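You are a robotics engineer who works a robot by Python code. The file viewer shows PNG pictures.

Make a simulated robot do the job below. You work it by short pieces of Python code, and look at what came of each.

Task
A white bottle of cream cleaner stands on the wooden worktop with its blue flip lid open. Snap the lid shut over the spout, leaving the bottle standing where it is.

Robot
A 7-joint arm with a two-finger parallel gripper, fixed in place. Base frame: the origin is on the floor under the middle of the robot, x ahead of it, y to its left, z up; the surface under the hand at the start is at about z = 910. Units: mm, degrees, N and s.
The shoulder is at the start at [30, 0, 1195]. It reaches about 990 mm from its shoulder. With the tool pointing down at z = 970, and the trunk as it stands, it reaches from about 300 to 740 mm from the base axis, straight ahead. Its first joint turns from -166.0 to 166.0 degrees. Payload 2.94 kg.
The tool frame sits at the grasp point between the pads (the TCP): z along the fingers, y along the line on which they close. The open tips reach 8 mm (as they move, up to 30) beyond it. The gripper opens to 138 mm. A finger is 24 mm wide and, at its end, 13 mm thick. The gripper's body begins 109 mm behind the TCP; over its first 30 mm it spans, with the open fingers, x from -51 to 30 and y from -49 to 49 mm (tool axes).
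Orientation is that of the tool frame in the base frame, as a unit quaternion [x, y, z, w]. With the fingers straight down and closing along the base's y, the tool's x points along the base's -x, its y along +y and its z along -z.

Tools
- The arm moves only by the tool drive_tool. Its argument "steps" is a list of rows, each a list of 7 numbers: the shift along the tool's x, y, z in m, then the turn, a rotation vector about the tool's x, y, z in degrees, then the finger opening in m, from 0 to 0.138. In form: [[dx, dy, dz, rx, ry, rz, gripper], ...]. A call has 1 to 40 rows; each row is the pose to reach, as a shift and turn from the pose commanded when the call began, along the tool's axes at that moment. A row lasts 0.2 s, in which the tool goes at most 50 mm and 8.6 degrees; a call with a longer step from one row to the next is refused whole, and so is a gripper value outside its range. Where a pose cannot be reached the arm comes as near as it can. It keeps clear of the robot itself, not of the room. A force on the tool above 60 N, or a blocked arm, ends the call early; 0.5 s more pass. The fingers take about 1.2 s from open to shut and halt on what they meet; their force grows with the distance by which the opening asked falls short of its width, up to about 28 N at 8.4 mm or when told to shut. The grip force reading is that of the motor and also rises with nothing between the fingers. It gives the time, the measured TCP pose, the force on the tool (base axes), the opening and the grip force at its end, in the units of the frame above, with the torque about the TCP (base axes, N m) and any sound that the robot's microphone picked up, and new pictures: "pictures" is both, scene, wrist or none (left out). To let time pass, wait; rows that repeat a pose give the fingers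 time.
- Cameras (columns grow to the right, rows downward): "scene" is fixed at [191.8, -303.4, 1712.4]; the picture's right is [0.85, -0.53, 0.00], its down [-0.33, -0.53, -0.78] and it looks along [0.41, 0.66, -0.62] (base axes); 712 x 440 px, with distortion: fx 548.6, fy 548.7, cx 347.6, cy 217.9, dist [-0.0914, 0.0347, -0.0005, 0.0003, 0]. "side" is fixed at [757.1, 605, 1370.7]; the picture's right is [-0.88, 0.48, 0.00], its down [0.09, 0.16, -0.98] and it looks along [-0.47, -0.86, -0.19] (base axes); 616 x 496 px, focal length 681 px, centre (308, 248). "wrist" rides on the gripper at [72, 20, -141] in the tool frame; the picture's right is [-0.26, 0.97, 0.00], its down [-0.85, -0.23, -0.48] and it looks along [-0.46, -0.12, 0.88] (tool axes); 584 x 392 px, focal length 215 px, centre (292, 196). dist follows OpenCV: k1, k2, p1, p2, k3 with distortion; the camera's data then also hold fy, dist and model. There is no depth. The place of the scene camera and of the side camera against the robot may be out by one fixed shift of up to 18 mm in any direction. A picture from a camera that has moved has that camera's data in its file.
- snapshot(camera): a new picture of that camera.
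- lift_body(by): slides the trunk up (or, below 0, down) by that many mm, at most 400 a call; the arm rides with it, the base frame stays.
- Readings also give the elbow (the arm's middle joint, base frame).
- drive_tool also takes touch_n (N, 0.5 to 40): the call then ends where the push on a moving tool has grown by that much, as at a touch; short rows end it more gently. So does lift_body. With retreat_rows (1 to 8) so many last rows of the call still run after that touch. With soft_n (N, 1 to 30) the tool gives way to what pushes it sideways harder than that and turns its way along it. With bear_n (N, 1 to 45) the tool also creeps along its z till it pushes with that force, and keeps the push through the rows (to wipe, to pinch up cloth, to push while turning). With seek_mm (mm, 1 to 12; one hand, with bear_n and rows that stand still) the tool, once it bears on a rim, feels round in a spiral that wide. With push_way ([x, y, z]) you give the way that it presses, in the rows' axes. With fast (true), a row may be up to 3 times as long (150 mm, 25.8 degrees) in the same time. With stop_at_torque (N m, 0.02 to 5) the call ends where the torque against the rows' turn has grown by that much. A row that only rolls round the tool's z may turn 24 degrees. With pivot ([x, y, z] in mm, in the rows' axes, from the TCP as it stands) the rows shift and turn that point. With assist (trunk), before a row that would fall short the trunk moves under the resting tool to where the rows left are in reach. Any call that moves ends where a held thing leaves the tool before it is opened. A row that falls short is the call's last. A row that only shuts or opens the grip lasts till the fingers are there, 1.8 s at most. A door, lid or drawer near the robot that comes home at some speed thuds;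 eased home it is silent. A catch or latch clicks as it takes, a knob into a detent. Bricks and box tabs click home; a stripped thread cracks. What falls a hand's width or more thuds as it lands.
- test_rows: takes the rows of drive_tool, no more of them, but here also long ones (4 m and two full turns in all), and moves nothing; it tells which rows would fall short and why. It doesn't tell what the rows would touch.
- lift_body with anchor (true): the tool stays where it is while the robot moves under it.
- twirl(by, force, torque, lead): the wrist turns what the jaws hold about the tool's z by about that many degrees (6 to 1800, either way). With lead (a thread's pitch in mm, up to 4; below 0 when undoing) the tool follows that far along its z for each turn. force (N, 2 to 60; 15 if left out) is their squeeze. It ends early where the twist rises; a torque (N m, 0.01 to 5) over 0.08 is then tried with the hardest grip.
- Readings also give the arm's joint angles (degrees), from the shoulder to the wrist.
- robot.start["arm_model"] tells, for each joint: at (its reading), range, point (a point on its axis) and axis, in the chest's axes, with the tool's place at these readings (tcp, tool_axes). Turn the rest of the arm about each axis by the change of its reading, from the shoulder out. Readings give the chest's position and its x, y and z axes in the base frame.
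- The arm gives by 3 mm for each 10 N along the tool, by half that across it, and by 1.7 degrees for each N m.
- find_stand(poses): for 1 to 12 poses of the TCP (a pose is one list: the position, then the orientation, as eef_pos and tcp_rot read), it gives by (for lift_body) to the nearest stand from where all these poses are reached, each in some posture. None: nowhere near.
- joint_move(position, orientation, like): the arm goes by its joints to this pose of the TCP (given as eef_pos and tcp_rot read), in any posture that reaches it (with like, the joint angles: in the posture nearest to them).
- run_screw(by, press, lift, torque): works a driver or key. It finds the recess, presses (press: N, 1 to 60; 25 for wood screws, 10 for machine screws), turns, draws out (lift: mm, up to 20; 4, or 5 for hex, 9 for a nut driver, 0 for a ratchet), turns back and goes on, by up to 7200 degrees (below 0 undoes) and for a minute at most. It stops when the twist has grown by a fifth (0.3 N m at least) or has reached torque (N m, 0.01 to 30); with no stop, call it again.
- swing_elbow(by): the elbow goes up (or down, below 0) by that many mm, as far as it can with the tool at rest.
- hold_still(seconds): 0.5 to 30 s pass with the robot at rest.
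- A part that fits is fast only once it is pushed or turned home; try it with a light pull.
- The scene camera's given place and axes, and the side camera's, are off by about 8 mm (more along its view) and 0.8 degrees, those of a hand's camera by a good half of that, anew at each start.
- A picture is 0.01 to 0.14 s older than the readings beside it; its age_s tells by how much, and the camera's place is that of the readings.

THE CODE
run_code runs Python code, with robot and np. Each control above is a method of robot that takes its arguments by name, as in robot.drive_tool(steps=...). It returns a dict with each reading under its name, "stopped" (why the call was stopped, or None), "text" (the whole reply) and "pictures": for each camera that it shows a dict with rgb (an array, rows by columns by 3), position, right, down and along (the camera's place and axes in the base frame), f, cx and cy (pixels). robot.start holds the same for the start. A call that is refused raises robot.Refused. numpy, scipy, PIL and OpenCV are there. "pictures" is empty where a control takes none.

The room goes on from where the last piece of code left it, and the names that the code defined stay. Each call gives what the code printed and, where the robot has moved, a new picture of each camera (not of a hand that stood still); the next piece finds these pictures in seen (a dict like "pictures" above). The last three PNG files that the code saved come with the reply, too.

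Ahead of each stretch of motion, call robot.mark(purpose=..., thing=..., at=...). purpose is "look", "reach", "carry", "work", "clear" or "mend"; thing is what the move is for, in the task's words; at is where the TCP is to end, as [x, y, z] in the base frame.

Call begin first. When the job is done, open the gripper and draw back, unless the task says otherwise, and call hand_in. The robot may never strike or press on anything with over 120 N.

Request:
begin()

```text
The code runs in /workdir/runs/start0.
t: 0.0
eef_pos: [352.1, 27.9, 1355.5]
tcp_rot: [-0.001, 1.0, 0.001, 0.0]
ft_force: [-0.1, -0.2, -1.4]
ft_torque: [0.0, 0.02, 0.01]
gripper_width: 138.3
grasp_force: 0.1
joint angles: [-9.6, -8.7, -3.9, 92.6, -0.6, 96.1, 5.7]
elbow: [8.0, -6.6, 1553.4]
trunk travel left (down, up): [-415.0, 38.0]
chest position: [0.7, -0.2, 1194.9]
chest axes: [[1.0, 0.0004, 0.0], [-0.0004, 1.0, 0.0], [0.0, 0.0, 1.0]]
at 0 s; pictures: scene, wrist, side
```

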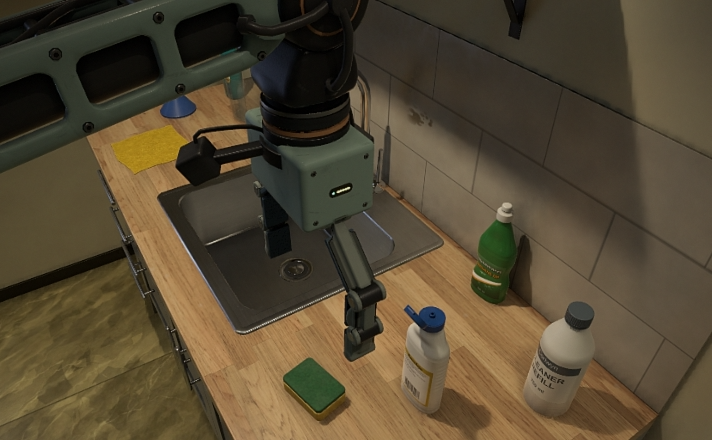

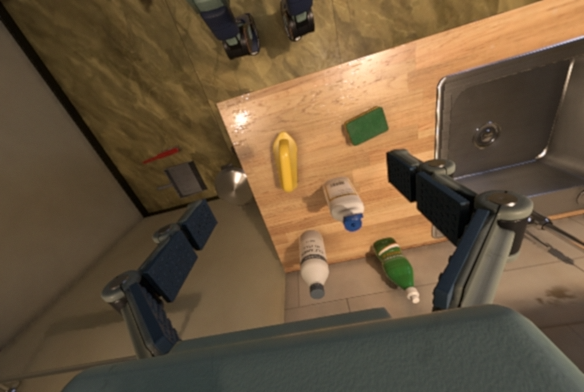

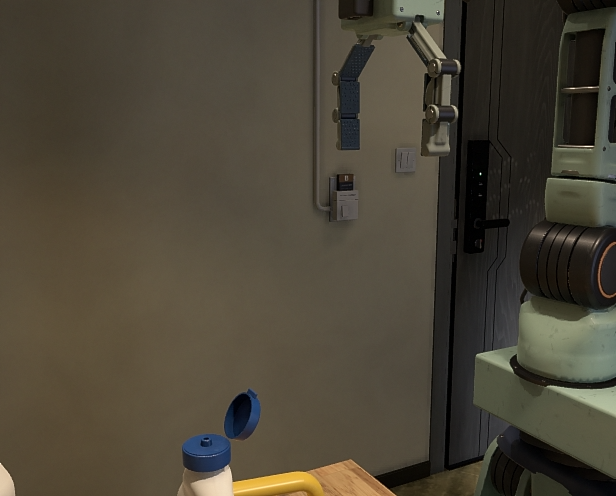

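```python
from PIL import Image
import cv2
S=robot.start
print(S.keys())
for k,v in S['pictures'].items():
    print(k,{a:b for a,b in v.items() if a!='rgb'})
print(S['arm_model'])
def crop(p,box,sc,name):
    im=Image.fromarray(np.asarray(p['rgb']).astype(np.uint8)).crop(box)
    im=im.resize((im.width*sc,im.height*sc),Image.BICUBIC); im.save(name); return im
P=S['pictures']
crop(P['scene'],(385,290,475,420),8,'a.png')
crop(P['side'],(165,376,285,496),8,'b.png')
crop(P['wrist'],(310,165,390,245),10,'c.png')
```

```text
dict_keys(['stopped', 'text', 't', 'eef_pos', 'tcp_rot', 'ft_force', 'ft_torque', 'gripper_width', 'grasp_force', 'joint angles', 'elbow', 'trunk travel left (down, up)', 'chest position', 'chest axes', 'pictures', 'arm_model'])
scene {'position': array([ 191.8, -303.4, 1712.4]), 'right': array([ 0.8484, -0.5294,  0.    ]), 'down': array([-0.3302, -0.5292, -0.7816]), 'along': array([ 0.4138,  0.6631, -0.6238]), 'f': 548.6, 'cx': 347.6, 'cy': 217.9, 'fy': 548.7, 'dist': array([-0.0914,  0.0347, -0.0005,  0.0003,  0.    ]), 'model': 'radial', 'age_s': 0.094}
wrist {'position': array([ 280.5,   46.7, 1496.4]), 'right': array([ 0.2612,  0.9653, -0.0014]), 'down': array([ 0.8487, -0.229 ,  0.4766]), 'along': array([ 0.4598, -0.1257, -0.8791]), 'f': 215.3, 'cx': 292.0, 'cy': 196.0, 'age_s': 0.108}
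side {'position': array([ 757.1,  605. , 1370.7]), 'right': array([-0.8768,  0.4808,  0.    ]), 'down': array([ 0.09  ,  0.1642, -0.9823]), 'along': array([-0.4723, -0.8613, -0.1873]), 'f': 681.4, 'cx': 308.0, 'cy': 248.0, 'age_s': 0.088}
{'at': [-9.59, -8.71, -3.89, 92.59, -0.59, 96.1, 5.65], 'range': [[-164.0, 164.0], [-84.0, 118.0], [-147.0, 147.0], [2.0, 147.0], [-164.0, 164.0], [-115.0, 115.0], [-172.0, 172.0]], 'point': [[30.0, 0.0, -140.0], [30.0, 0.0, 0.0], [13.9, -2.7, 106.8], [9.9, -5.8, 361.0], [117.1, 4.5, 406.9], [352.6, 28.0, 432.2], [352.6, 28.0, 362.2]], 'axis': [[0.0, 0.0, -1.0], [-0.1665, 0.986, 0.0], [-0.1493, -0.0252, 0.9885], [-0.1, 0.9949, 0.0103], [0.9895, 0.0983, 0.1062], [-0.0989, 0.9951, 0.0], [-0.0001, 0.0, -1.0]], 'slides': [False, False, False, False, False, False, False], 'tcp': [352.6, 27.9, 160.2], 'tool_axes': [[-1.0, -0.0004, 0.0001], [-0.0004, 1.0, 0.0], [-0.0001, 0.0, -1.0]]}
at 0 s; pictures: a.png, b.png, c.png
```

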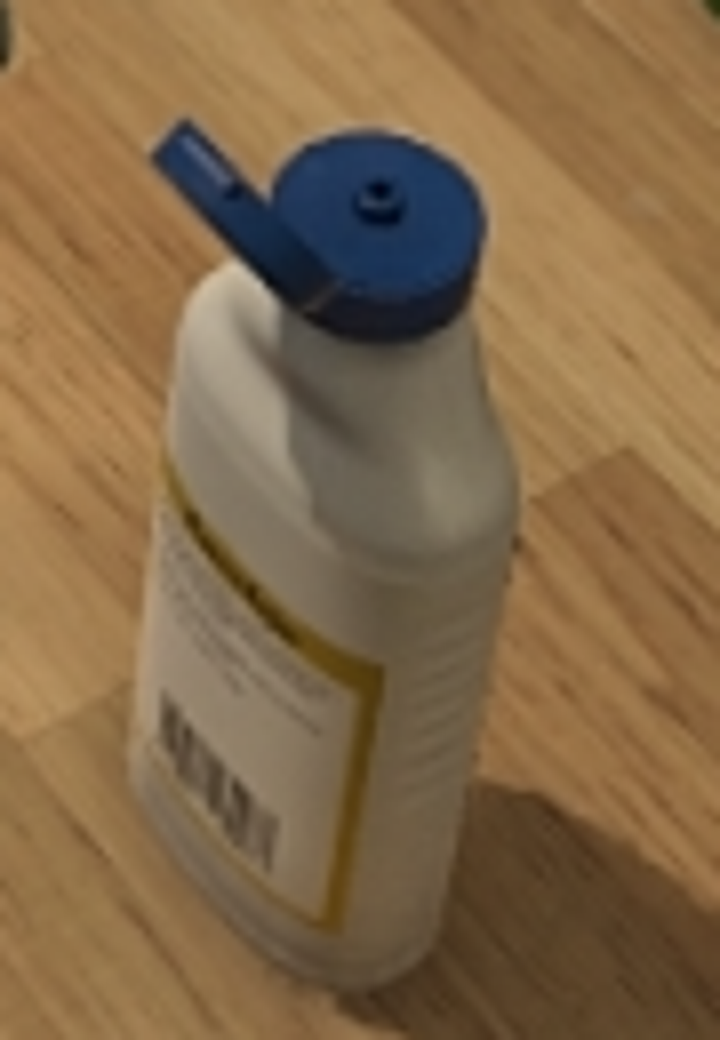

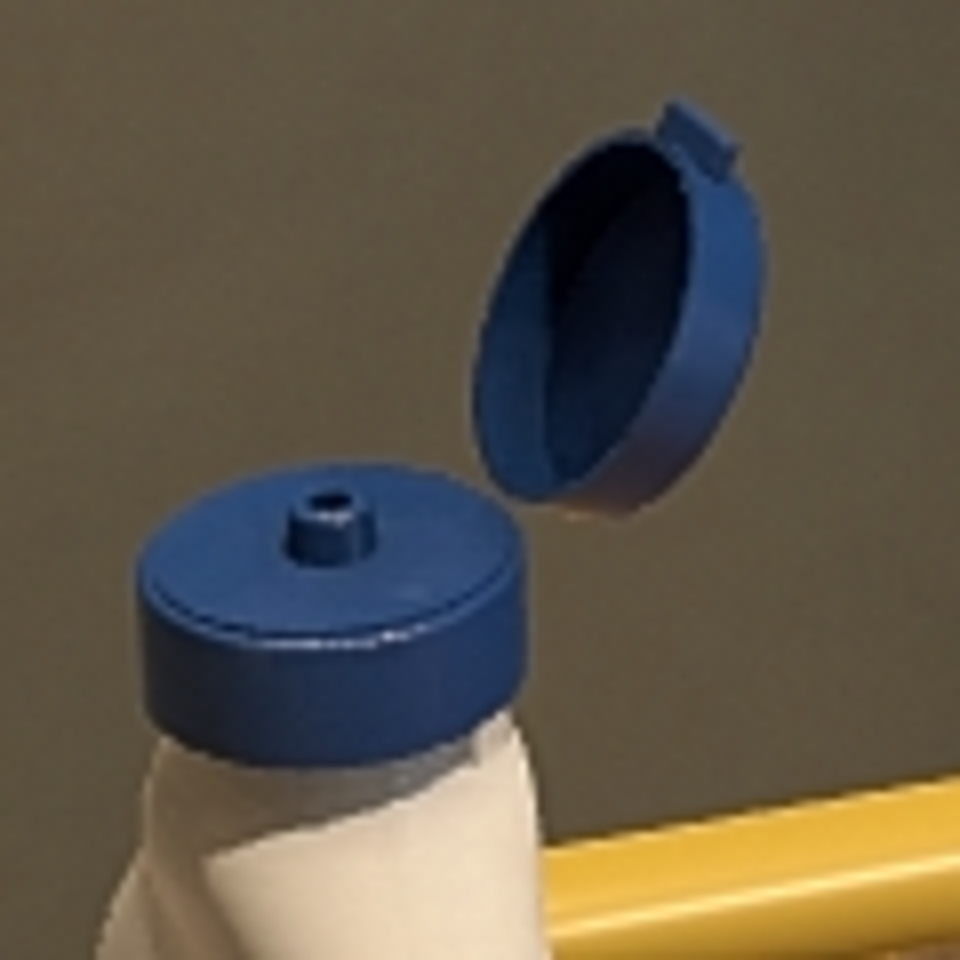

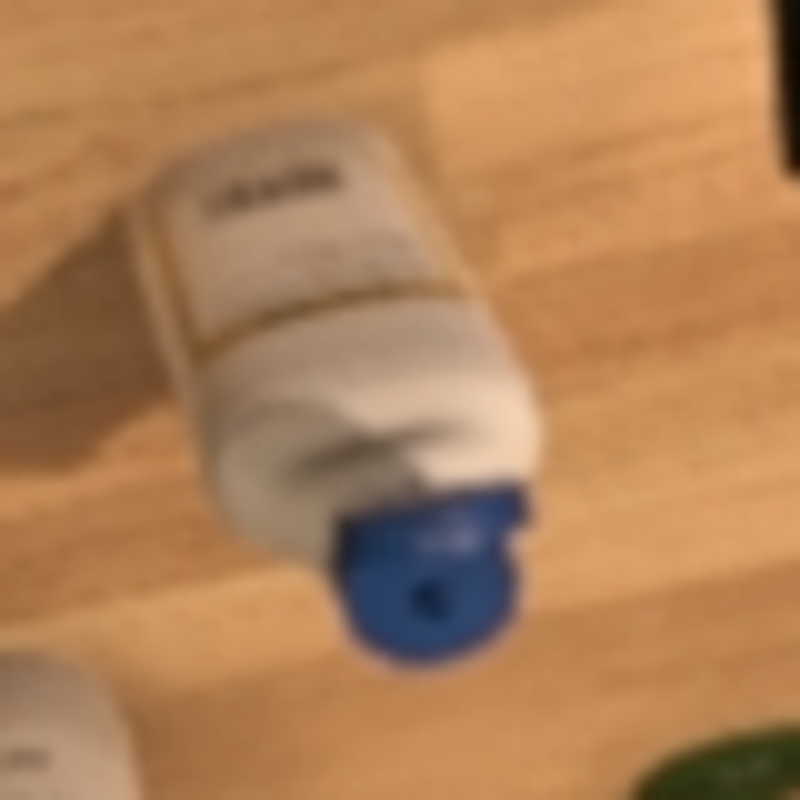

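```python
def ray(p,u,v):
    if 'dist' in p:
        K=np.array([[p['f'],0,p['cx']],[0,p['fy'],p['cy']],[0,0,1]])
        x,y=cv2.undistortPoints(np.array([[[u,v]]],float),K,np.array(p['dist']))[0,0]
    else: x,y=(u-p['cx'])/p['f'],(v-p['cy'])/p['f']
    d=x*p['right']+y*p['down']+p['along']; return np.array(p['position'],float),d/np.linalg.norm(d)
def proj(p,X):
    X=np.atleast_2d(X)-p['position']
    x=X@p['right']/(X@p['along']); y=X@p['down']/(X@p['along'])
    if 'dist' in p:
        k1,k2,p1,p2,k3=p['dist']; r2=x*x+y*y; s=1+k1*r2+k2*r2**2+k3*r2**3
        x,y=x*s+2*p1*x*y+p2*(r2+2*x*x),y*s+p1*(r2+2*y*y)+2*p2*x*y
    return np.c_[p['f']*x+p['cx'],p.get('fy',p['f'])*y+p['cy']]
def tri(rs):
    A=np.zeros((3,3));b=np.zeros(3)
    for o,d in rs:
        M=np.eye(3)-np.outer(d,d);A+=M;b+=M@o
    X=np.linalg.solve(A,b)
    return X.round(1),[round(float(np.linalg.norm(np.cross(X-o,d))),1) for o,d in rs]
def atz(r,z): o,d=r; return o+d*(z-o[2])/d[2]
sp=[ray(P['scene'],385+379/8,290+190/8),ray(P['side'],165+330/8,376+500/8),ray(P['wrist'],353,225.2)]
tb=[ray(P['scene'],385+207/8,290+163/8),ray(P['side'],165+705/8,376+122/8),ray(P['wrist'],355,218.8)]
for n,r in (('spout',sp),('tab',tb)):
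    print(n,tri(r),tri(r[:2]),tri(r[1:]),tri([r[0],r[2]]))
for uv in [(130,790),(200,890),(300,972),(355,990),(430,950)]:
    print(uv,atz(ray(P['scene'],385+uv[0]/8,290+uv[1]/8),910).round(1))
for uv in [(135,200),(180,150),(260,122),(350,118),(385,135)]:
    print(uv,atz(ray(P['wrist'],310+uv[0]/10,165+uv[1]/10),910).round(1))
```

```text
spout (array([ 582. ,   95.9, 1106.8]), [9.3, 6.0, 9.1]) (array([ 577.3,   88.1, 1103.7]), [4.4, 4.4]) (array([ 581.8,  103.4, 1112.5]), [4.0, 4.0]) (array([ 601.9,  103.9, 1083.2]), [6.1, 6.1])
tab (array([ 539.7,   96.7, 1140.3]), [10.4, 6.8, 9.9]) (array([ 533.7,   87.8, 1137.5]), [5.0, 5.0]) (array([ 540.1,  104.7, 1146.2]), [4.5, 4.5]) (array([ 559.7,  105.4, 1115.6]), [6.9, 6.9])
(130, 790) [555.1 106.7 910. ]
(200, 890) [553.   79.1 910. ]
(300, 972) [558.7  52.5 910. ]
(355, 990) [565.7  43.2 910. ]
(430, 950) [584.5  42.2 910. ]
(135, 200) [575.5  64.4 910. ]
(180, 150) [562.8  80.5 910. ]
(260, 122) [560.1 105.  910. ]
(350, 118) [565.7 130.9 910. ]
(385, 135) [573.9 140.1 910. ]
at 0 s; pictures: none, as the robot has not moved
```

```python
from PIL import ImageDraw
from scipy.spatial.transform import Rotation as Rot
def cropd(p,box,sc,name,pts=None,gain=1.0):
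    a=np.clip(255*(np.asarray(p['rgb'])/255.)**(1/gain),0,255).astype(np.uint8)
    im=Image.fromarray(a).crop(box)
    im=im.resize((im.width*sc,im.height*sc),Image.BICUBIC)
    if pts is not None:
        d=ImageDraw.Draw(im)
        for u,v in proj(p,pts):
            x,y=(u-box[0])*sc,(v-box[1])*sc
            d.ellipse((x-2,y-2,x+2,y+2),fill=(255,0,0))
    im.save(name)
T0=np.array(S['eef_pos']);R0=Rot.from_quat(S['tcp_rot']).as_matrix()
tips=np.array([[x,s*y,8] for s in(1,-1) for y in(69.15,82.15) for x in(-12,12)])
W=T0+tips@R0.T
print(W.round(1))
cropd(P['scene'],(240,190,400,380),6,'a.png',W,1.6)
cropd(P['side'],(320,70,480,170),8,'b.png',W,1.6)
cropd(P['wrist'],(140,120,500,320),4,'c.png',W,1.6)
for k in P: print(k,proj(P[k],W).round(1))
```

```text
[[ 364.    97.1 1347.6]
 [ 340.    97.  1347.6]
 [ 363.9  110.1 1347.7]
 [ 339.9  110.  1347.7]
 [ 364.2  -41.2 1347.4]
 [ 340.2  -41.3 1347.4]
 [ 364.3  -54.2 1347.3]
 [ 340.3  -54.3 1347.3]]
scene [[283.6 233.7]
 [262.4 241.8]
 [277.9 226.9]
 [257.  234.8]
 [356.3 321.5]
 [332.5 333. ]
 [364.5 331.5]
 [340.5 343.4]]
wrist [[385.4 180.7]
 [383.3 150.7]
 [403.1 176.5]
 [402.3 145.9]
 [217.1 220. ]
 [204.3 195.8]
 [203.  223.4]
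 [189.3 199.5]]
side [[417.1 143.6]
 [437.6 143.2]
 [426.1 144. ]
 [446.7 143.6]
 [338.8 139.8]
 [357.3 139.5]
 [332.7 139.5]
 [351.  139.2]]
at 0 s; pictures: a.png, b.png, c.png
```

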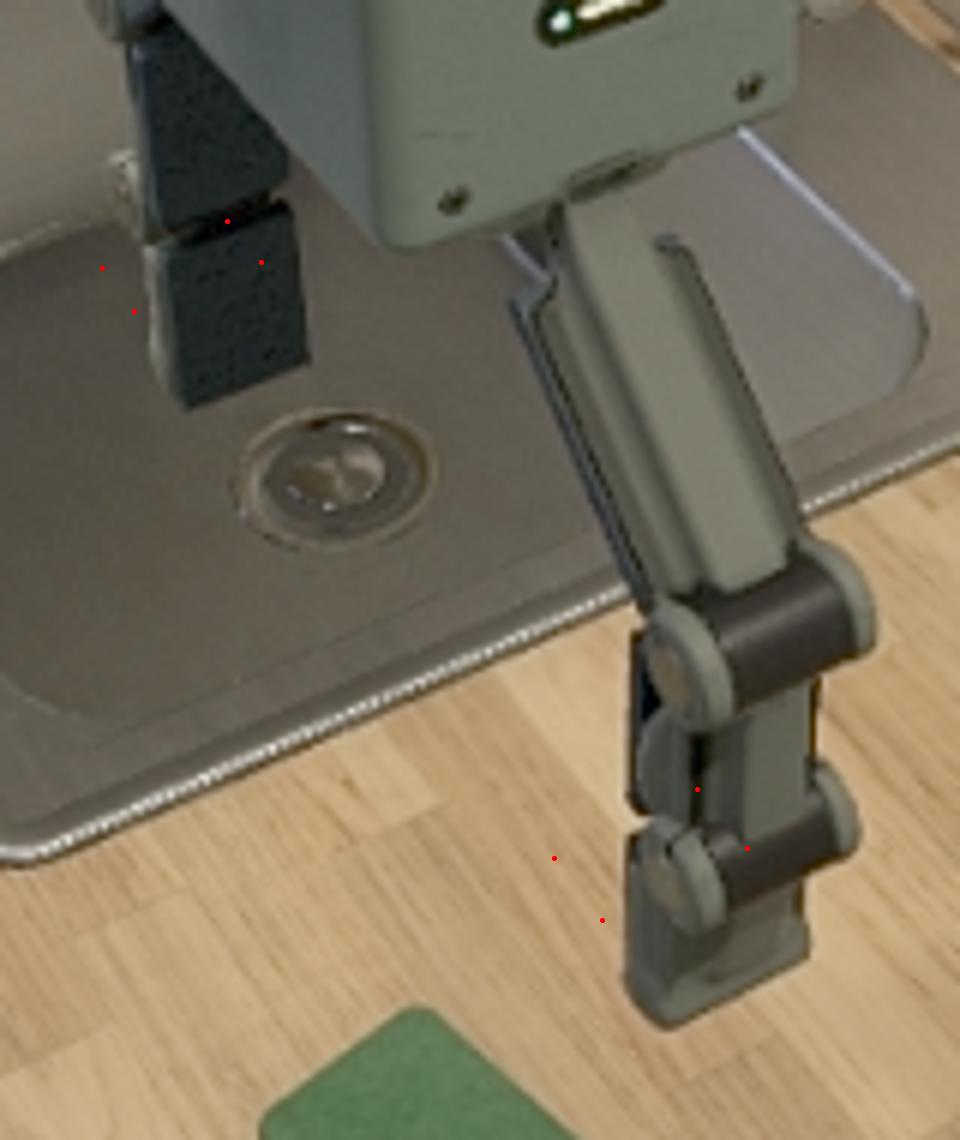

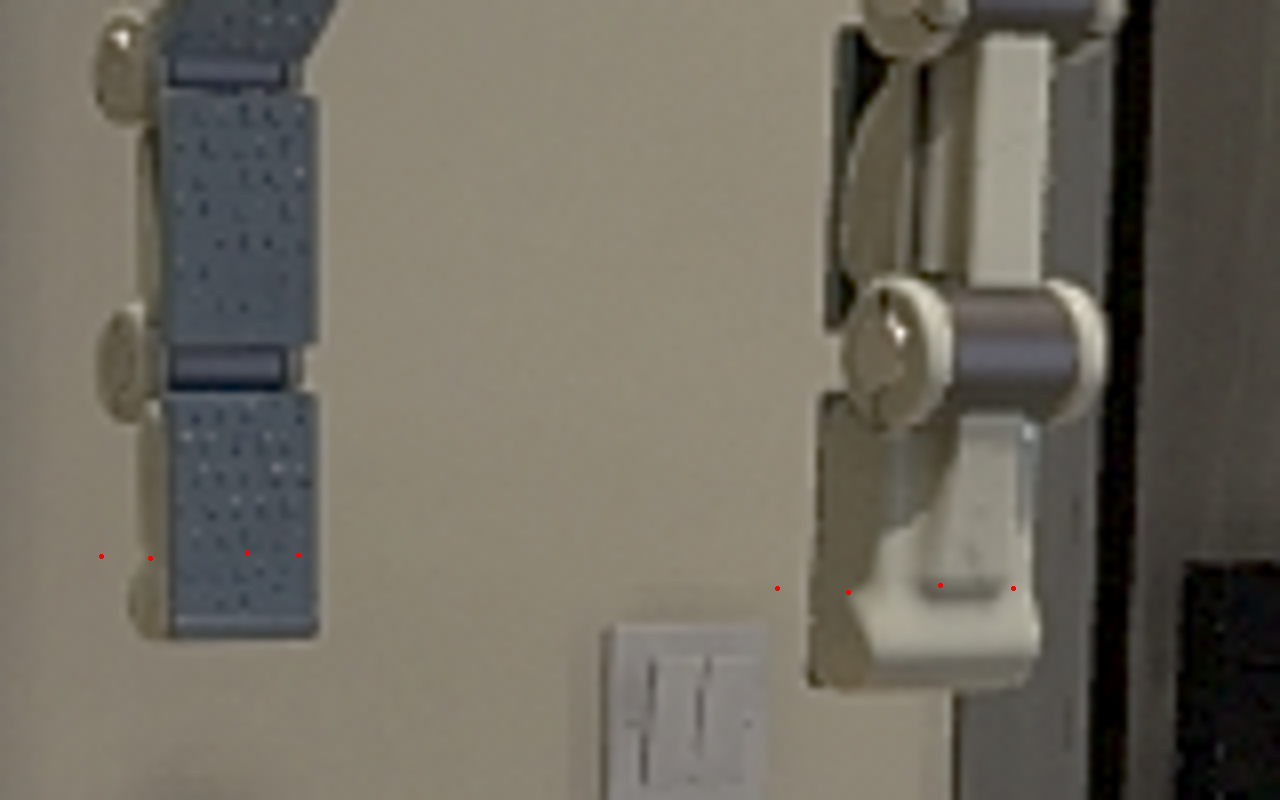

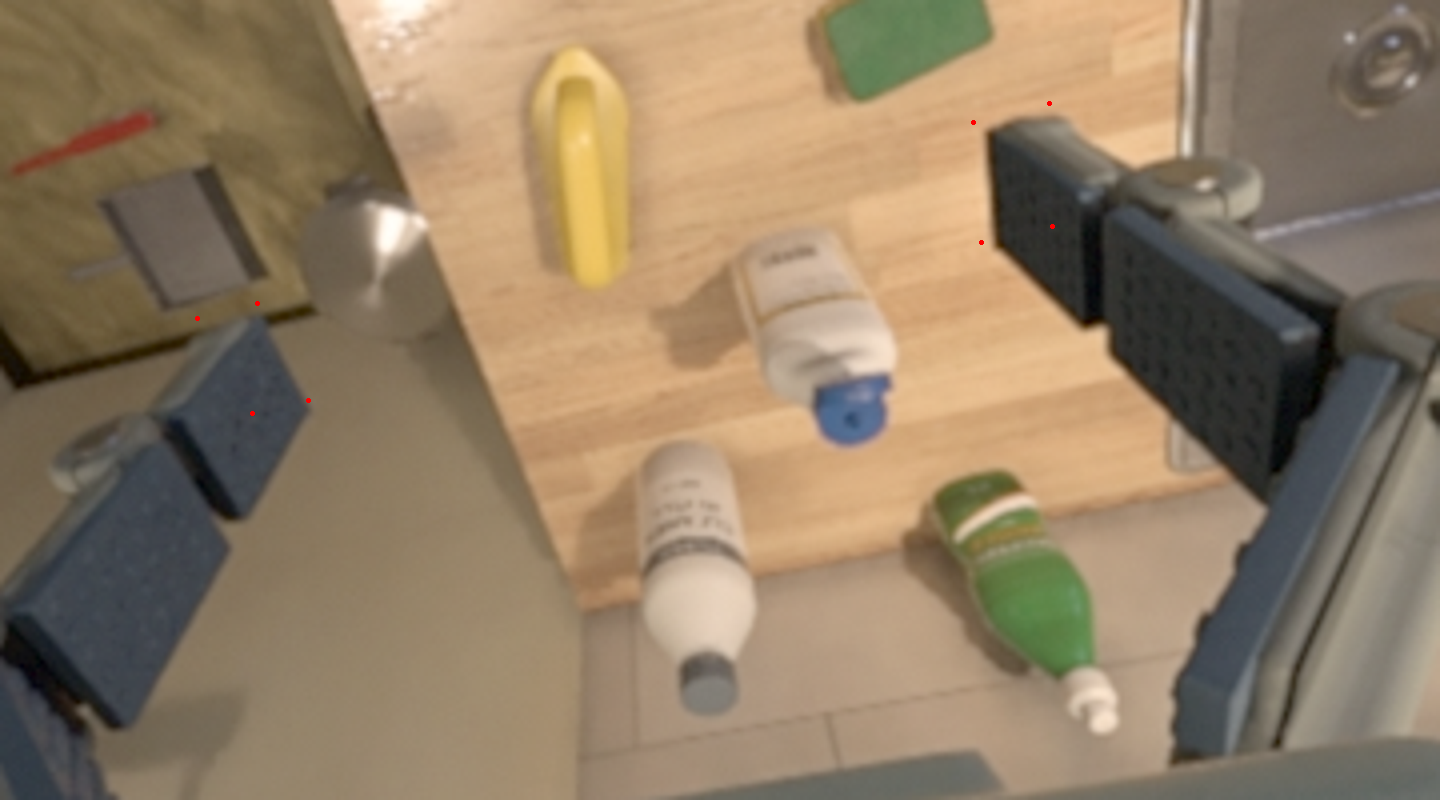

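```python
cropd(P['scene'],(460,190,680,430),5,'a.png',None,1.3)
cropd(P['scene'],(220,240,380,430),6,'b.png',None,1.3)
cropd(P['wrist'],(270,90,510,315),5,'c.png',None,1.3)
```

```text
at 0 s; pictures: a.png, b.png, c.png
```

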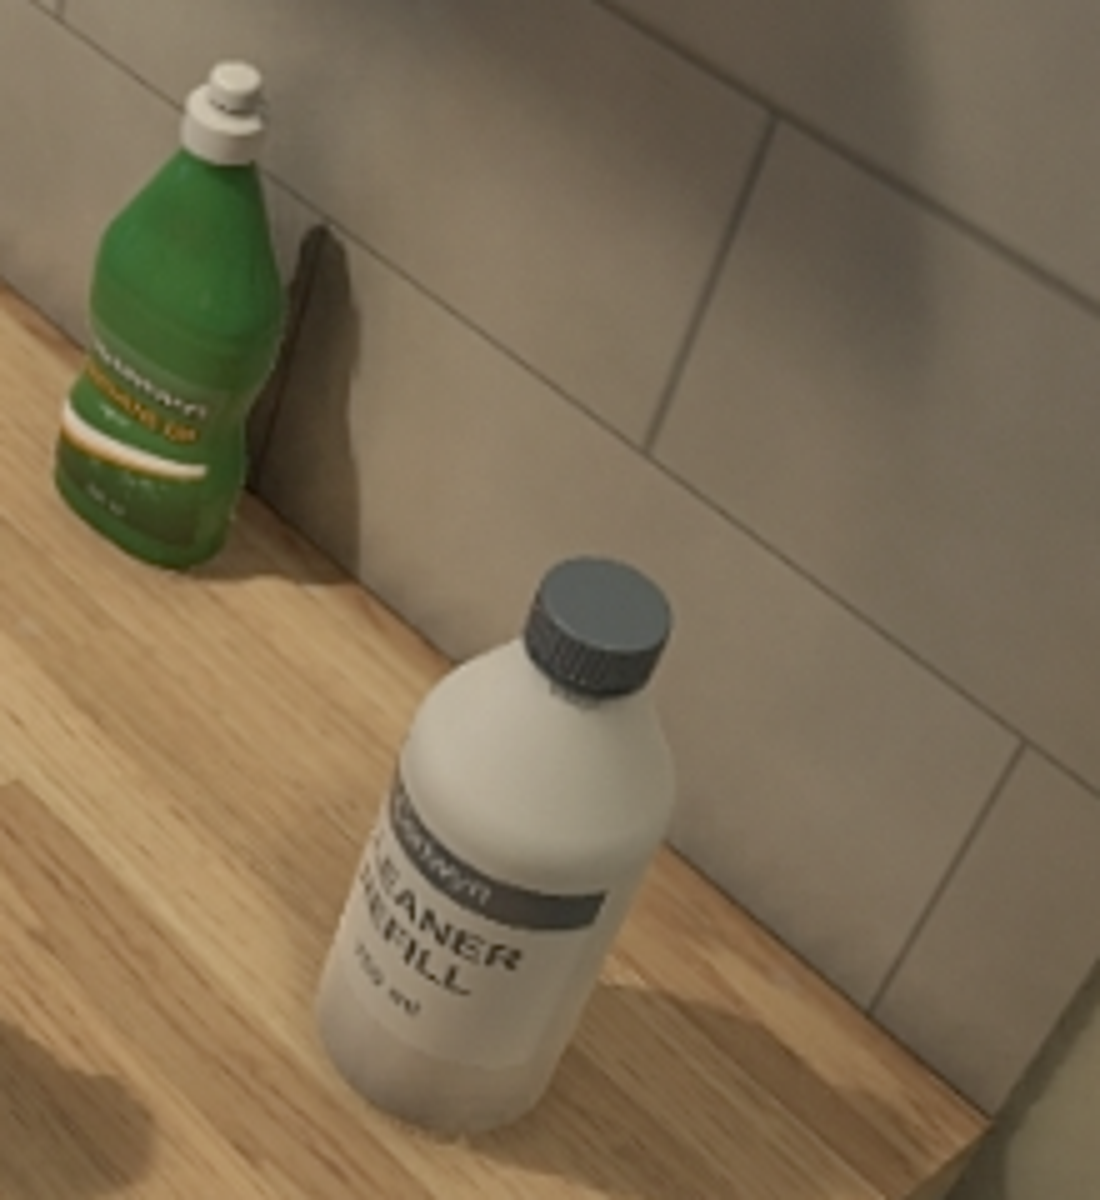

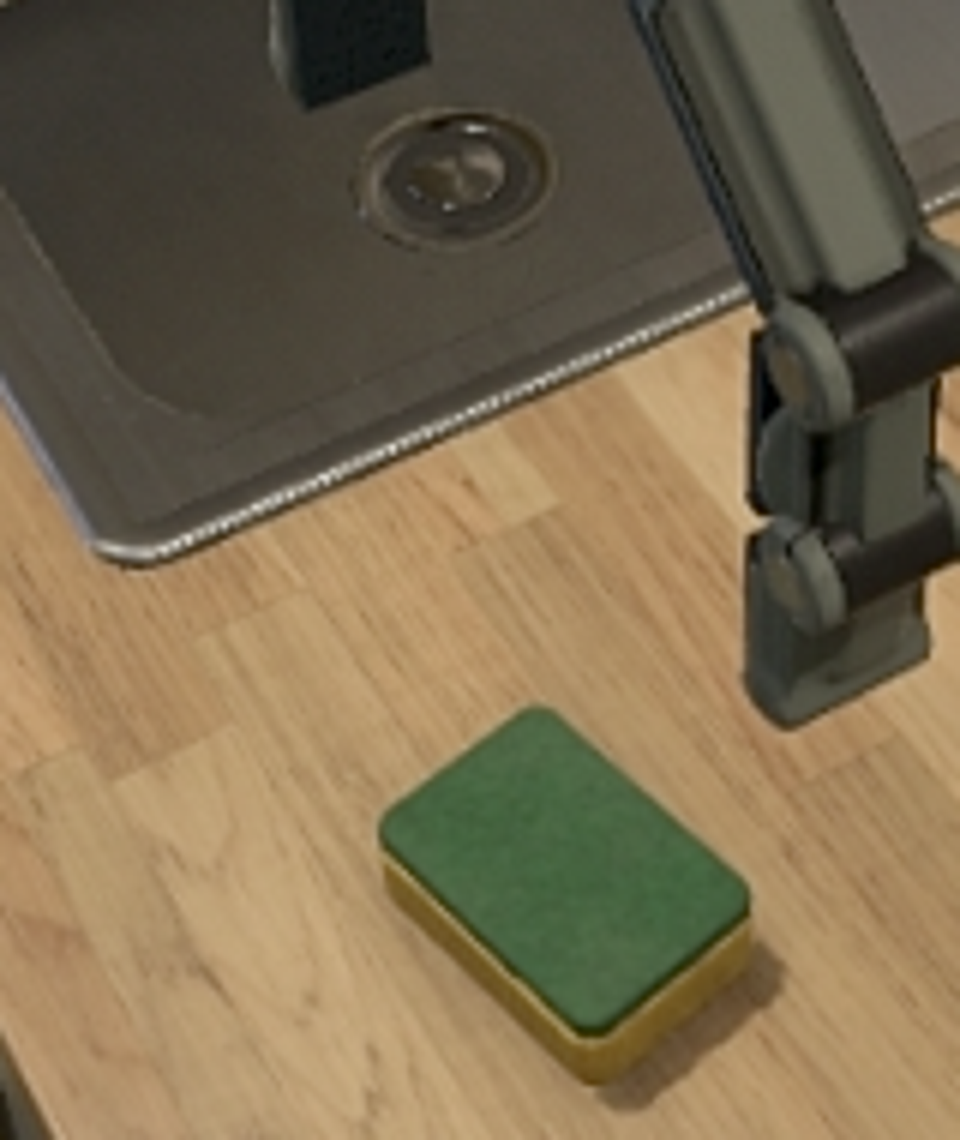

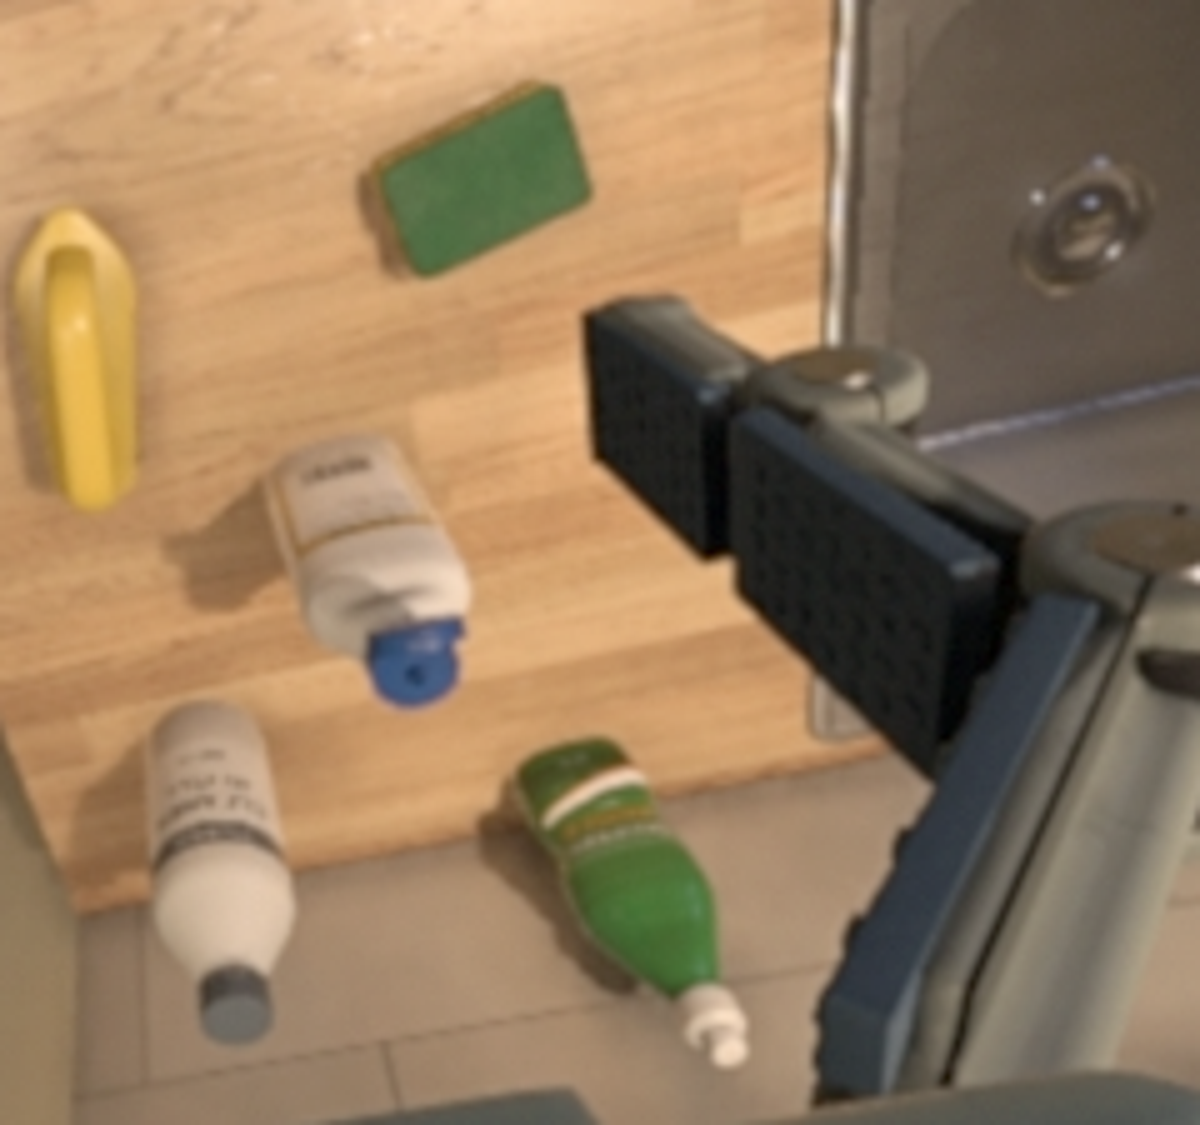

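```python
from scipy.optimize import least_squares
def adj(p,dp,dr):
    q=dict(p);B=np.array([p['right'],p['down'],p['along']]).T
    B2=B@Rot.from_rotvec(np.radians(dr)).as_matrix()
    q['position']=np.array(p['position'])+B@dp;q['right'],q['down'],q['along']=B2.T;return q
def cal(k,p,x):
    i={'scene':0,'side':6,'wrist':12}[k]
    q=adj(p,x[i:i+3],x[i+3:i+6])
    if k!='wrist': q['position']=q['position']+x[18:21]
    return q
a=lambda u,v:(460+u/5,190+v/5); b=lambda u,v:(220+u/6,240+v/6); c=lambda u,v:(270+u/5,90+v/5)
obs={'spout':[('scene',P,(385+379/8,290+190/8)),('side',P,(165+330/8,376+500/8)),('wrist',P,(353.1,225.3))],
'tab':[('scene',P,(385+207/8,290+163/8)),('side',P,(165+705/8,376+122/8)),('wrist',P,(355.3,218.8))],
'grey':[('scene',P,a(605,605)),('wrist',P,c(237,1015))],
'green':[('scene',P,a(237,78)),('wrist',P,c(731,1051))],
'corner':[('scene',P,a(992,1122)),('wrist',P,c(78,915))],
'tile1':[('scene',P,a(648,455)),('wrist',P,c(385,1043))],
'tile2':[('scene',P,a(1027,742)),('wrist',P,c(146,1086))],
'tile3':[('scene',P,a(868,1017)),('wrist',P,c(143,903))],
'drain':[('scene',P,b(455,180)),('wrist',P,c(1083,228))],
'sponge':[('scene',P,b(565,866)),('wrist',P,c(486,178))],
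'wood':[('scene',P,b(560,505)),('wrist',P,c(742,245))],
'wood2':[('scene',P,b(893,740)),('wrist',P,c(412,402))],
}
del obs['wood2']
known=[('scene',P,T0,R0,(12,69.15,8),(240+187/6,190+410/6)),('scene',P,T0,R0,(-12,69.15,8),(240+311/6,190+362/6)),('scene',P,T0,R0,(12,-69.15,8),(240+627/6,190+985/6)),
('side',P,T0,R0,(-12,69.15,8),(320+810/8,70+686/8)),('side',P,T0,R0,(-12,-69.15,8),(320+168/8,70+638/8)),('side',P,T0,R0,(12,-69.15,8),(320+317/8,70+636/8)),
('wrist',P,T0,R0,(12,69.15,8),c(584,315)),('wrist',P,T0,R0,(-12,69.15,8),c(593,458)),('wrist',P,T0,R0,(12,-69.15,8),(140+258/4,120+316/4)),('wrist',P,T0,R0,(-12,-69.15,8),(140+309/4,120+408/4))]
def bundle():
    names=list(obs)
    x0=np.r_[np.zeros(22),np.concatenate([tri([ray(Q[k],*uv) for k,Q,uv in obs[n]])[0] for n in names])]
    sig=np.array([4,4,8,.5,.5,.5]*2+[2.5,2.5,4,.3,.3,.3]+[9,9,9,1])
    def res(x):
        r=[x[:22]/sig]
        for i,n in enumerate(names):
            X=x[22+3*i:25+3*i]
            for k,Q,uv in obs[n]: r.append((proj(cal(k,Q[k],x),X)[0]-uv)/0.5)
            if n in('corner','tile3','wood'): r.append([(X[2]-910)/4])
        for k,Q,T,R,l,uv in known:
            r.append((proj(cal(k,Q[k],x),T+R@(np.array(l)+[0,0,x[21]]))[0]-uv)/1.0)
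        return np.concatenate(r)
    s=least_squares(res,x0)
    sd=np.sqrt(np.diag(np.linalg.inv(s.jac.T@s.jac)))
    print(s.cost,s.x[:22].round(2)); print(s.fun.round(1))
    for i,n in enumerate(names): print(n,s.x[22+3*i:25+3*i].round(1),sd[22+3*i:25+3*i].round(1))
    return s.x
X=bundle()
```

```text
15.321377929348184 [-4.950e+00 -3.570e+00  5.750e+00  2.000e-01 -1.000e-02 -1.400e-01
 -3.860e+00 -7.500e-01  1.021e+01  7.000e-02 -2.400e-01 -1.400e-01
 -1.190e+00 -1.060e+00  2.650e+00  2.000e-01  1.000e-02  1.000e-01
 -1.540e+00  6.500e+00  1.091e+01 -1.000e-02]
[-1.2 -0.9  0.7  0.4 -0.  -0.3 -1.  -0.2  1.3  0.1 -0.5 -0.3 -0.5 -0.4
  0.7  0.7  0.   0.3 -0.2  0.7  1.2 -0.   0.2  0.8  0.3  0.   0.8  1.
 -0.3 -0.3 -0.3 -0.  -0.4 -0.4 -0.3  0.8  0.7  1.1 -0.   0.2  0.1  0.1
  0.2 -0.2 -0.1 -0.6  0.3  0.1 -0.2 -0.2 -0.3  0.1 -0.4 -0.4 -0.6  0.2
 -0.4 -0.5 -1.   0.   0.2 -0.2 -0.1 -0.3 -1.1  0.5  0.3  1.7  0.5 -0.3
 -0.1 -0.8  0.   0.4  0.3  0.9 -0.1 -0.9 -0.8 -1.  -0.1  0.5  0.1  0.4
 -0.  -0.4 -1.  -0.1  0.8 -0.1 -1.   0.2  0.6]
spout [ 577.6   99.9 1120.7] [1.8 1.5 2.1]
tab [ 535.2  100.1 1153.8] [1.5 1.3 1.8]
grey [ 760.9  -17.3 1127.2] [3.6 1.9 3. ]
green [ 848.7  223.8 1130.6] [5.1 3.2 4. ]
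corner [ 895.4 -147.5  911. ] [4.7 2.9 3.3]
tile1 [ 896.8   52.9 1058.3] [5.3 2.6 4.1]
tile2 [ 892.5  -98.5 1062. ] [5.  2.4 3.8]
tile3 [896.  -97.5 910.1] [4.7 2.9 3.3]
drain [614.4 641.3 749.3] [10.4 19.4 21.7]
sponge [428.1 200.2 937. ] [2.5 3.1 5.6]
wood [503.2 336.8 910.1] [2.6 3.5 3.7]
at 0 s; pictures: none, as the robot has not moved
```

```python
C={k:cal(k,P[k],X) for k in P}
sd_=lambda u,v:(165+u/8,376+v/8); sc_=lambda u,v:(385+u/8,290+v/8); wr_=lambda u,v:(310+u/10,165+v/10)
t=np.linspace(0,2*np.pi,720)
def model(m,t=t):
    cx,cy,zt,r,hb,yaw,ang,hx,hz,th=m
    Rz=Rot.from_euler('z',yaw,degrees=True).as_matrix(); c0=np.array([cx,cy,zt])
    circ=np.c_[r*np.cos(t),r*np.sin(t),0*t]; H=np.array([-r-hx,0,hz]); Ry=Rot.from_euler('y',-ang,degrees=True).as_matrix()
    f=lambda q:q@Rz.T+c0; g=lambda q:f((q-H)@Ry.T+H)
    return dict(top=f(circ),bot=f(circ-[0,0,hb]),rim=g(circ),lid=g(circ+[0,0,th]))
E={'top':[('side',sd_(*p)) for p in [(137,580),(180,515),(260,475),(360,461),(450,475),(510,510),(527,545),(440,625),(310,648),(200,632)]]+[('scene',sc_(*p)) for p in [(272,195),(300,148),(365,129),(440,153),(487,220),(455,282),(390,298)]],
'bot':[('side',sd_(*p)) for p in [(150,720),(210,758),(310,770),(420,752),(500,712)]]+[('scene',sc_(*p)) for p in [(385,343),(440,331),(470,302)]],
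'rim':[('side',sd_(*p)) for p in [(630,130),(570,168),(510,250),(475,360),(478,440),(505,490),(540,502),(600,465),(655,380),(690,270),(690,190)]],
'lid':[('side',sd_(*p)) for p in [(750,195),(768,260),(755,345),(715,440),(660,502),(620,519)]]+[('scene',sc_(*p)) for p in [(151,156),(220,235),(295,310)]]+[('wrist',wr_(*p)) for p in [(440,495)]]}
def res(m):
    M=model(m);r=[]
    for n,l in E.items():
        for k,uv in l: r.append(np.linalg.norm(proj(C[k],M[n])-uv,axis=1).min())
    return np.r_[r,m[8]*.3]
s=least_squares(res,[577.6,99.9,1115,17,13,0,120,1,0,8],x_scale=1,diff_step=None)
m=s.x;print(m.round(2),np.abs(s.fun).max())
M=model(m,np.linspace(0,2*np.pi,40));pts=np.vstack(list(M.values()))
for n in M: print(n,M[n].min(0).round(1),M[n].max(0).round(1))
cropd(C['scene'],(385,290,475,420),8,'a.png',pts,1.3)
cropd(C['side'],(165,376,285,496),8,'b.png',pts,1.3)
cropd(C['wrist'],(310,165,390,245),10,'c.png',pts,1.3)
for uv in [(130,790),(200,890),(300,972),(355,990),(430,950)]: print(atz(ray(C['scene'],*sc_(*uv)),910).round(1))
for uv in [(135,200),(180,150),(260,122),(350,118),(385,135)]: print(atz(ray(C['wrist'],*wr_(*uv)),910).round(1))
```

```text
[ 5.77800e+02  1.00030e+02  1.11492e+03  1.98100e+01  1.35000e+01
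 -4.40000e-01  1.20000e+02  2.50000e-01  2.07000e+00  9.29000e+00] 0.8277727044856001
top [ 558.    80.2 1114.9] [ 597.6  119.8 1114.9]
bot [ 558.    80.2 1101.4] [ 597.6  119.8 1101.4]
rim [ 539.6   80.4 1118.3] [ 559.4  120.  1152.6]
lid [ 531.5   80.5 1113.7] [ 551.3  120.1 1147.9]
[560.5 130.  910. ]
[558.4 101.9 910. ]
[564.3  75.  910. ]
[571.3  65.5 910. ]
[590.5  64.5 910. ]
[571.9  63.6 910. ]
[559.3  79.7 910. ]
[556.6 104.1 910. ]
[562.3 129.8 910. ]
[570.4 138.9 910. ]
at 0 s; pictures: a.png, b.png, c.png
```

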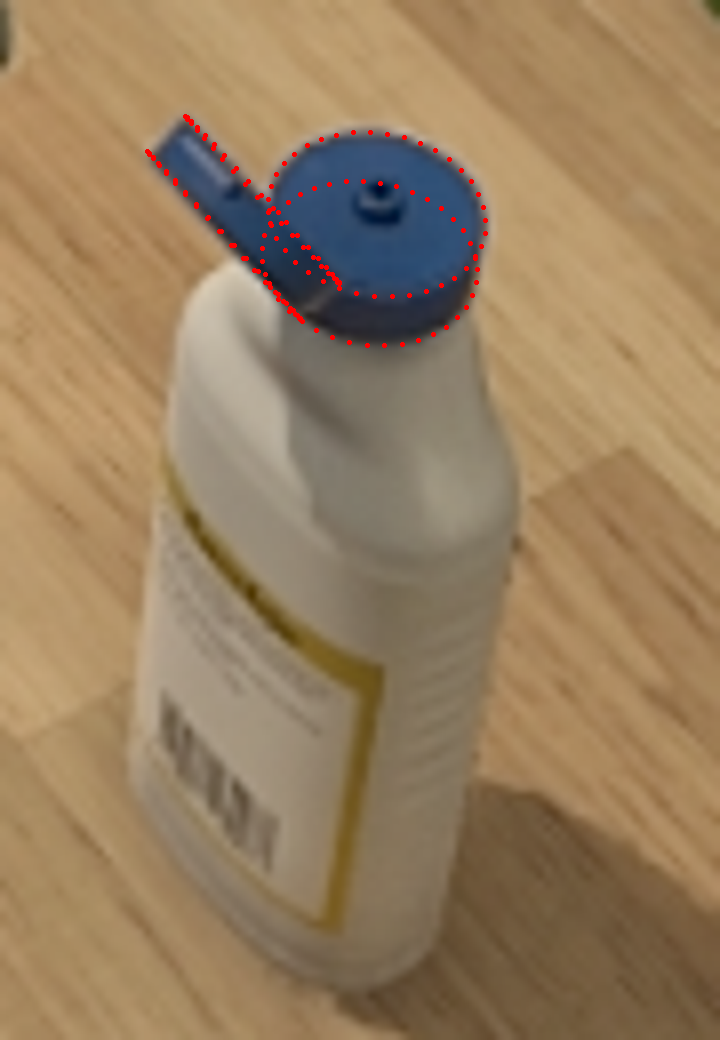

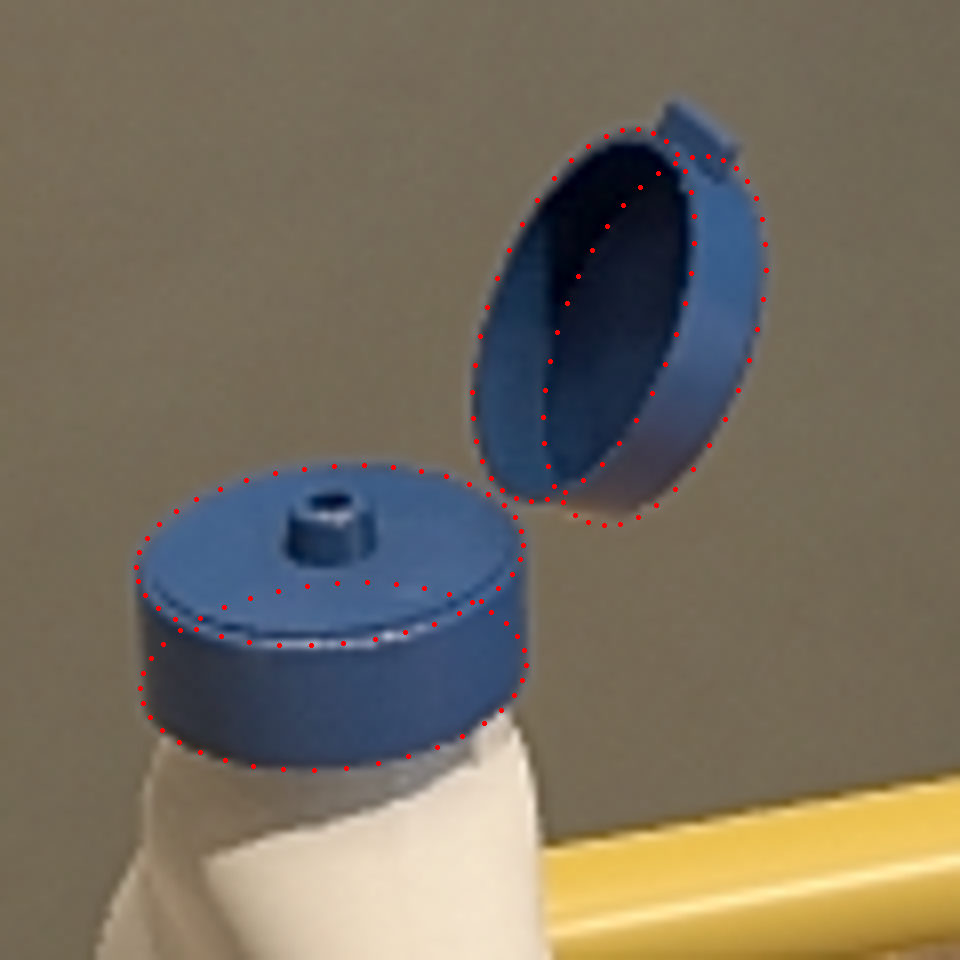

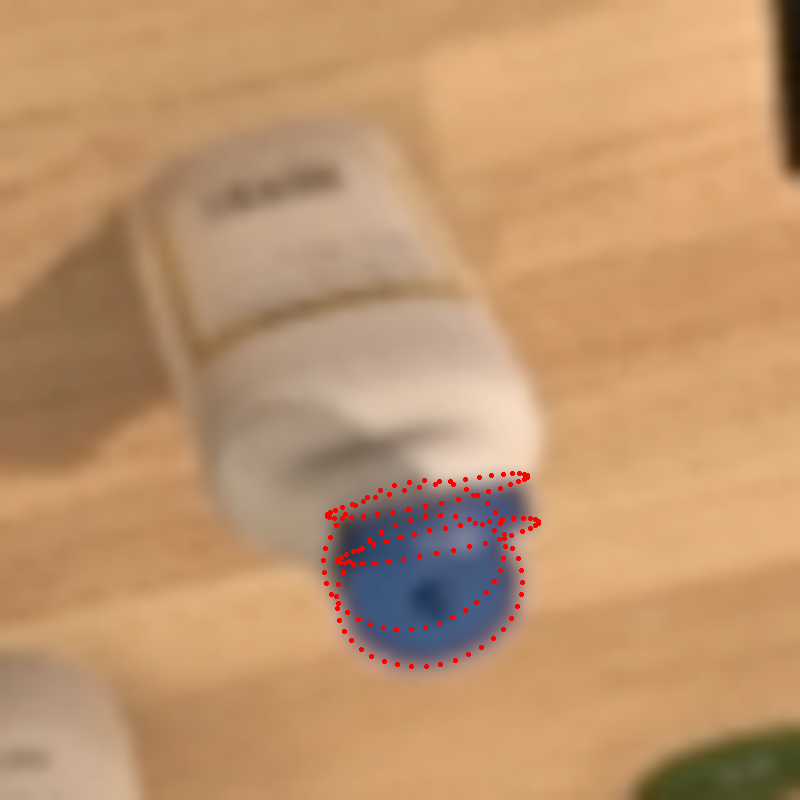

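```python
Rd=Rot.from_quat([0,1,0,0])
def rows_for(r,pts,g):
    T=np.array(r['eef_pos']);R=Rot.from_quat(r['tcp_rot'])
    g=np.broadcast_to(g,len(pts))
    return [[*map(float,R.inv().apply(np.array(p)-T)/1000),0,0,0,float(gi)] for p,gi in zip(pts,g)]
goal=np.array([506,100,1162.])
n=11;u=np.arange(1,n+1)/n;w=(1-np.cos(np.pi*u))/2
pts=T0+np.outer(w,goal-T0)
rows=rows_for(S,pts,np.clip(0.138*(1-np.arange(1,n+1)/7),0,0.138))
print(robot.test_rows(steps=rows)['text'])
print(robot.find_stand(poses=[[573,100,1145,0,1,0,0],[540,100,1180,0,1,0,0]])['text'])
robot.mark(purpose='reach',thing='blue flip lid of the cream cleaner bottle',at=goal.tolist())
r=robot.drive_tool(steps=rows)
print(r['text'])
```

```text
every row is in reach
by: 0.0
t: 2.6
eef_pos: [505.5, 98.4, 1161.3]
tcp_rot: [-0.001, 1.0, 0.0, 0.001]
ft_force: [-0.7, 0.2, 0.1]
ft_torque: [-0.02, -0.02, 0.01]
gripper_width: 0.0
grasp_force: 22.0
joint angles: [-12.4, 18.4, -0.7, 92.3, 0.1, 69.3, 11.7]
elbow: [173.1, 31.2, 1524.8]
joints allow a turn about the tool's z of: [170.0, -230.0]
trunk travel left (down, up): [-415.0, 38.0]
chest position: [0.6, -0.2, 1194.9]
chest axes: [[1.0, 0.0, 0.0001], [0.0, 1.0, 0.0], [-0.0001, 0.0, 1.0]]
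at 3 s; pictures: scene, wrist, side
```

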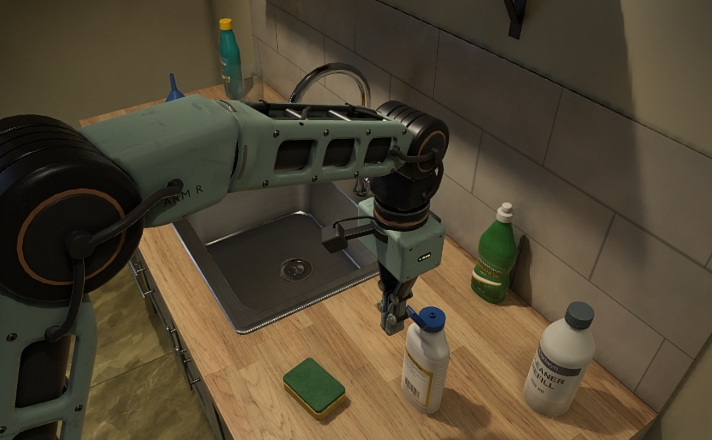

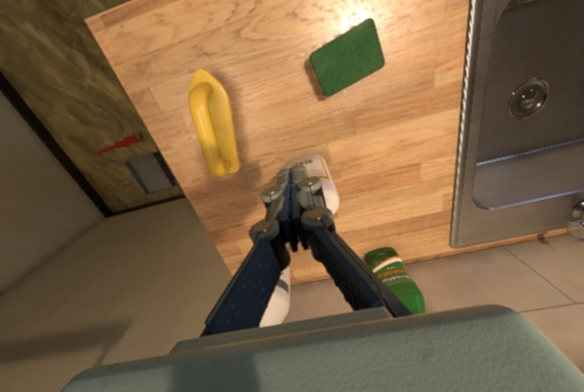

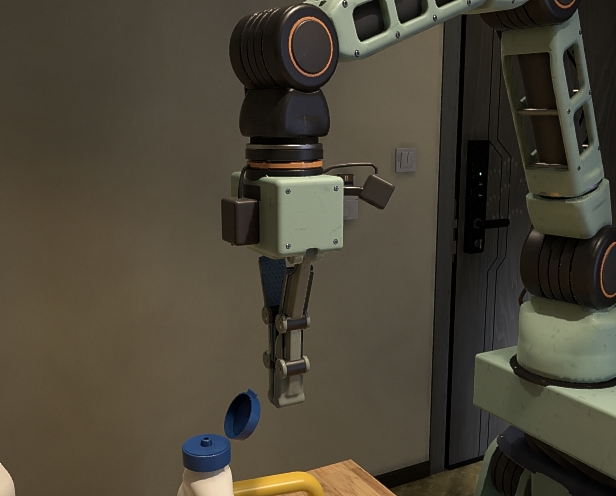

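```python
P1=dict(seen);T1=np.array(r['eef_pos']);R1=Rot.from_quat(r['tcp_rot']).as_matrix()
C1={k:cal(k,P1[k],X) for k in P1}
W=T1+np.array([[x,y,30] for y in(-13,0,13) for x in(-12,12)])@R1.T
pts=np.vstack([W]+list(M.values()))
cropd(C1['scene'],(365,280,455,360),11,'a.png',pts,1.5)
cropd(C1['side'],(170,340,330,490),7,'b.png',pts,1.5)
cropd(C1['wrist'],(245,140,355,260),8,'c.png',pts,1.5)
```

```text
at 3 s; pictures: a.png, b.png, c.png
```

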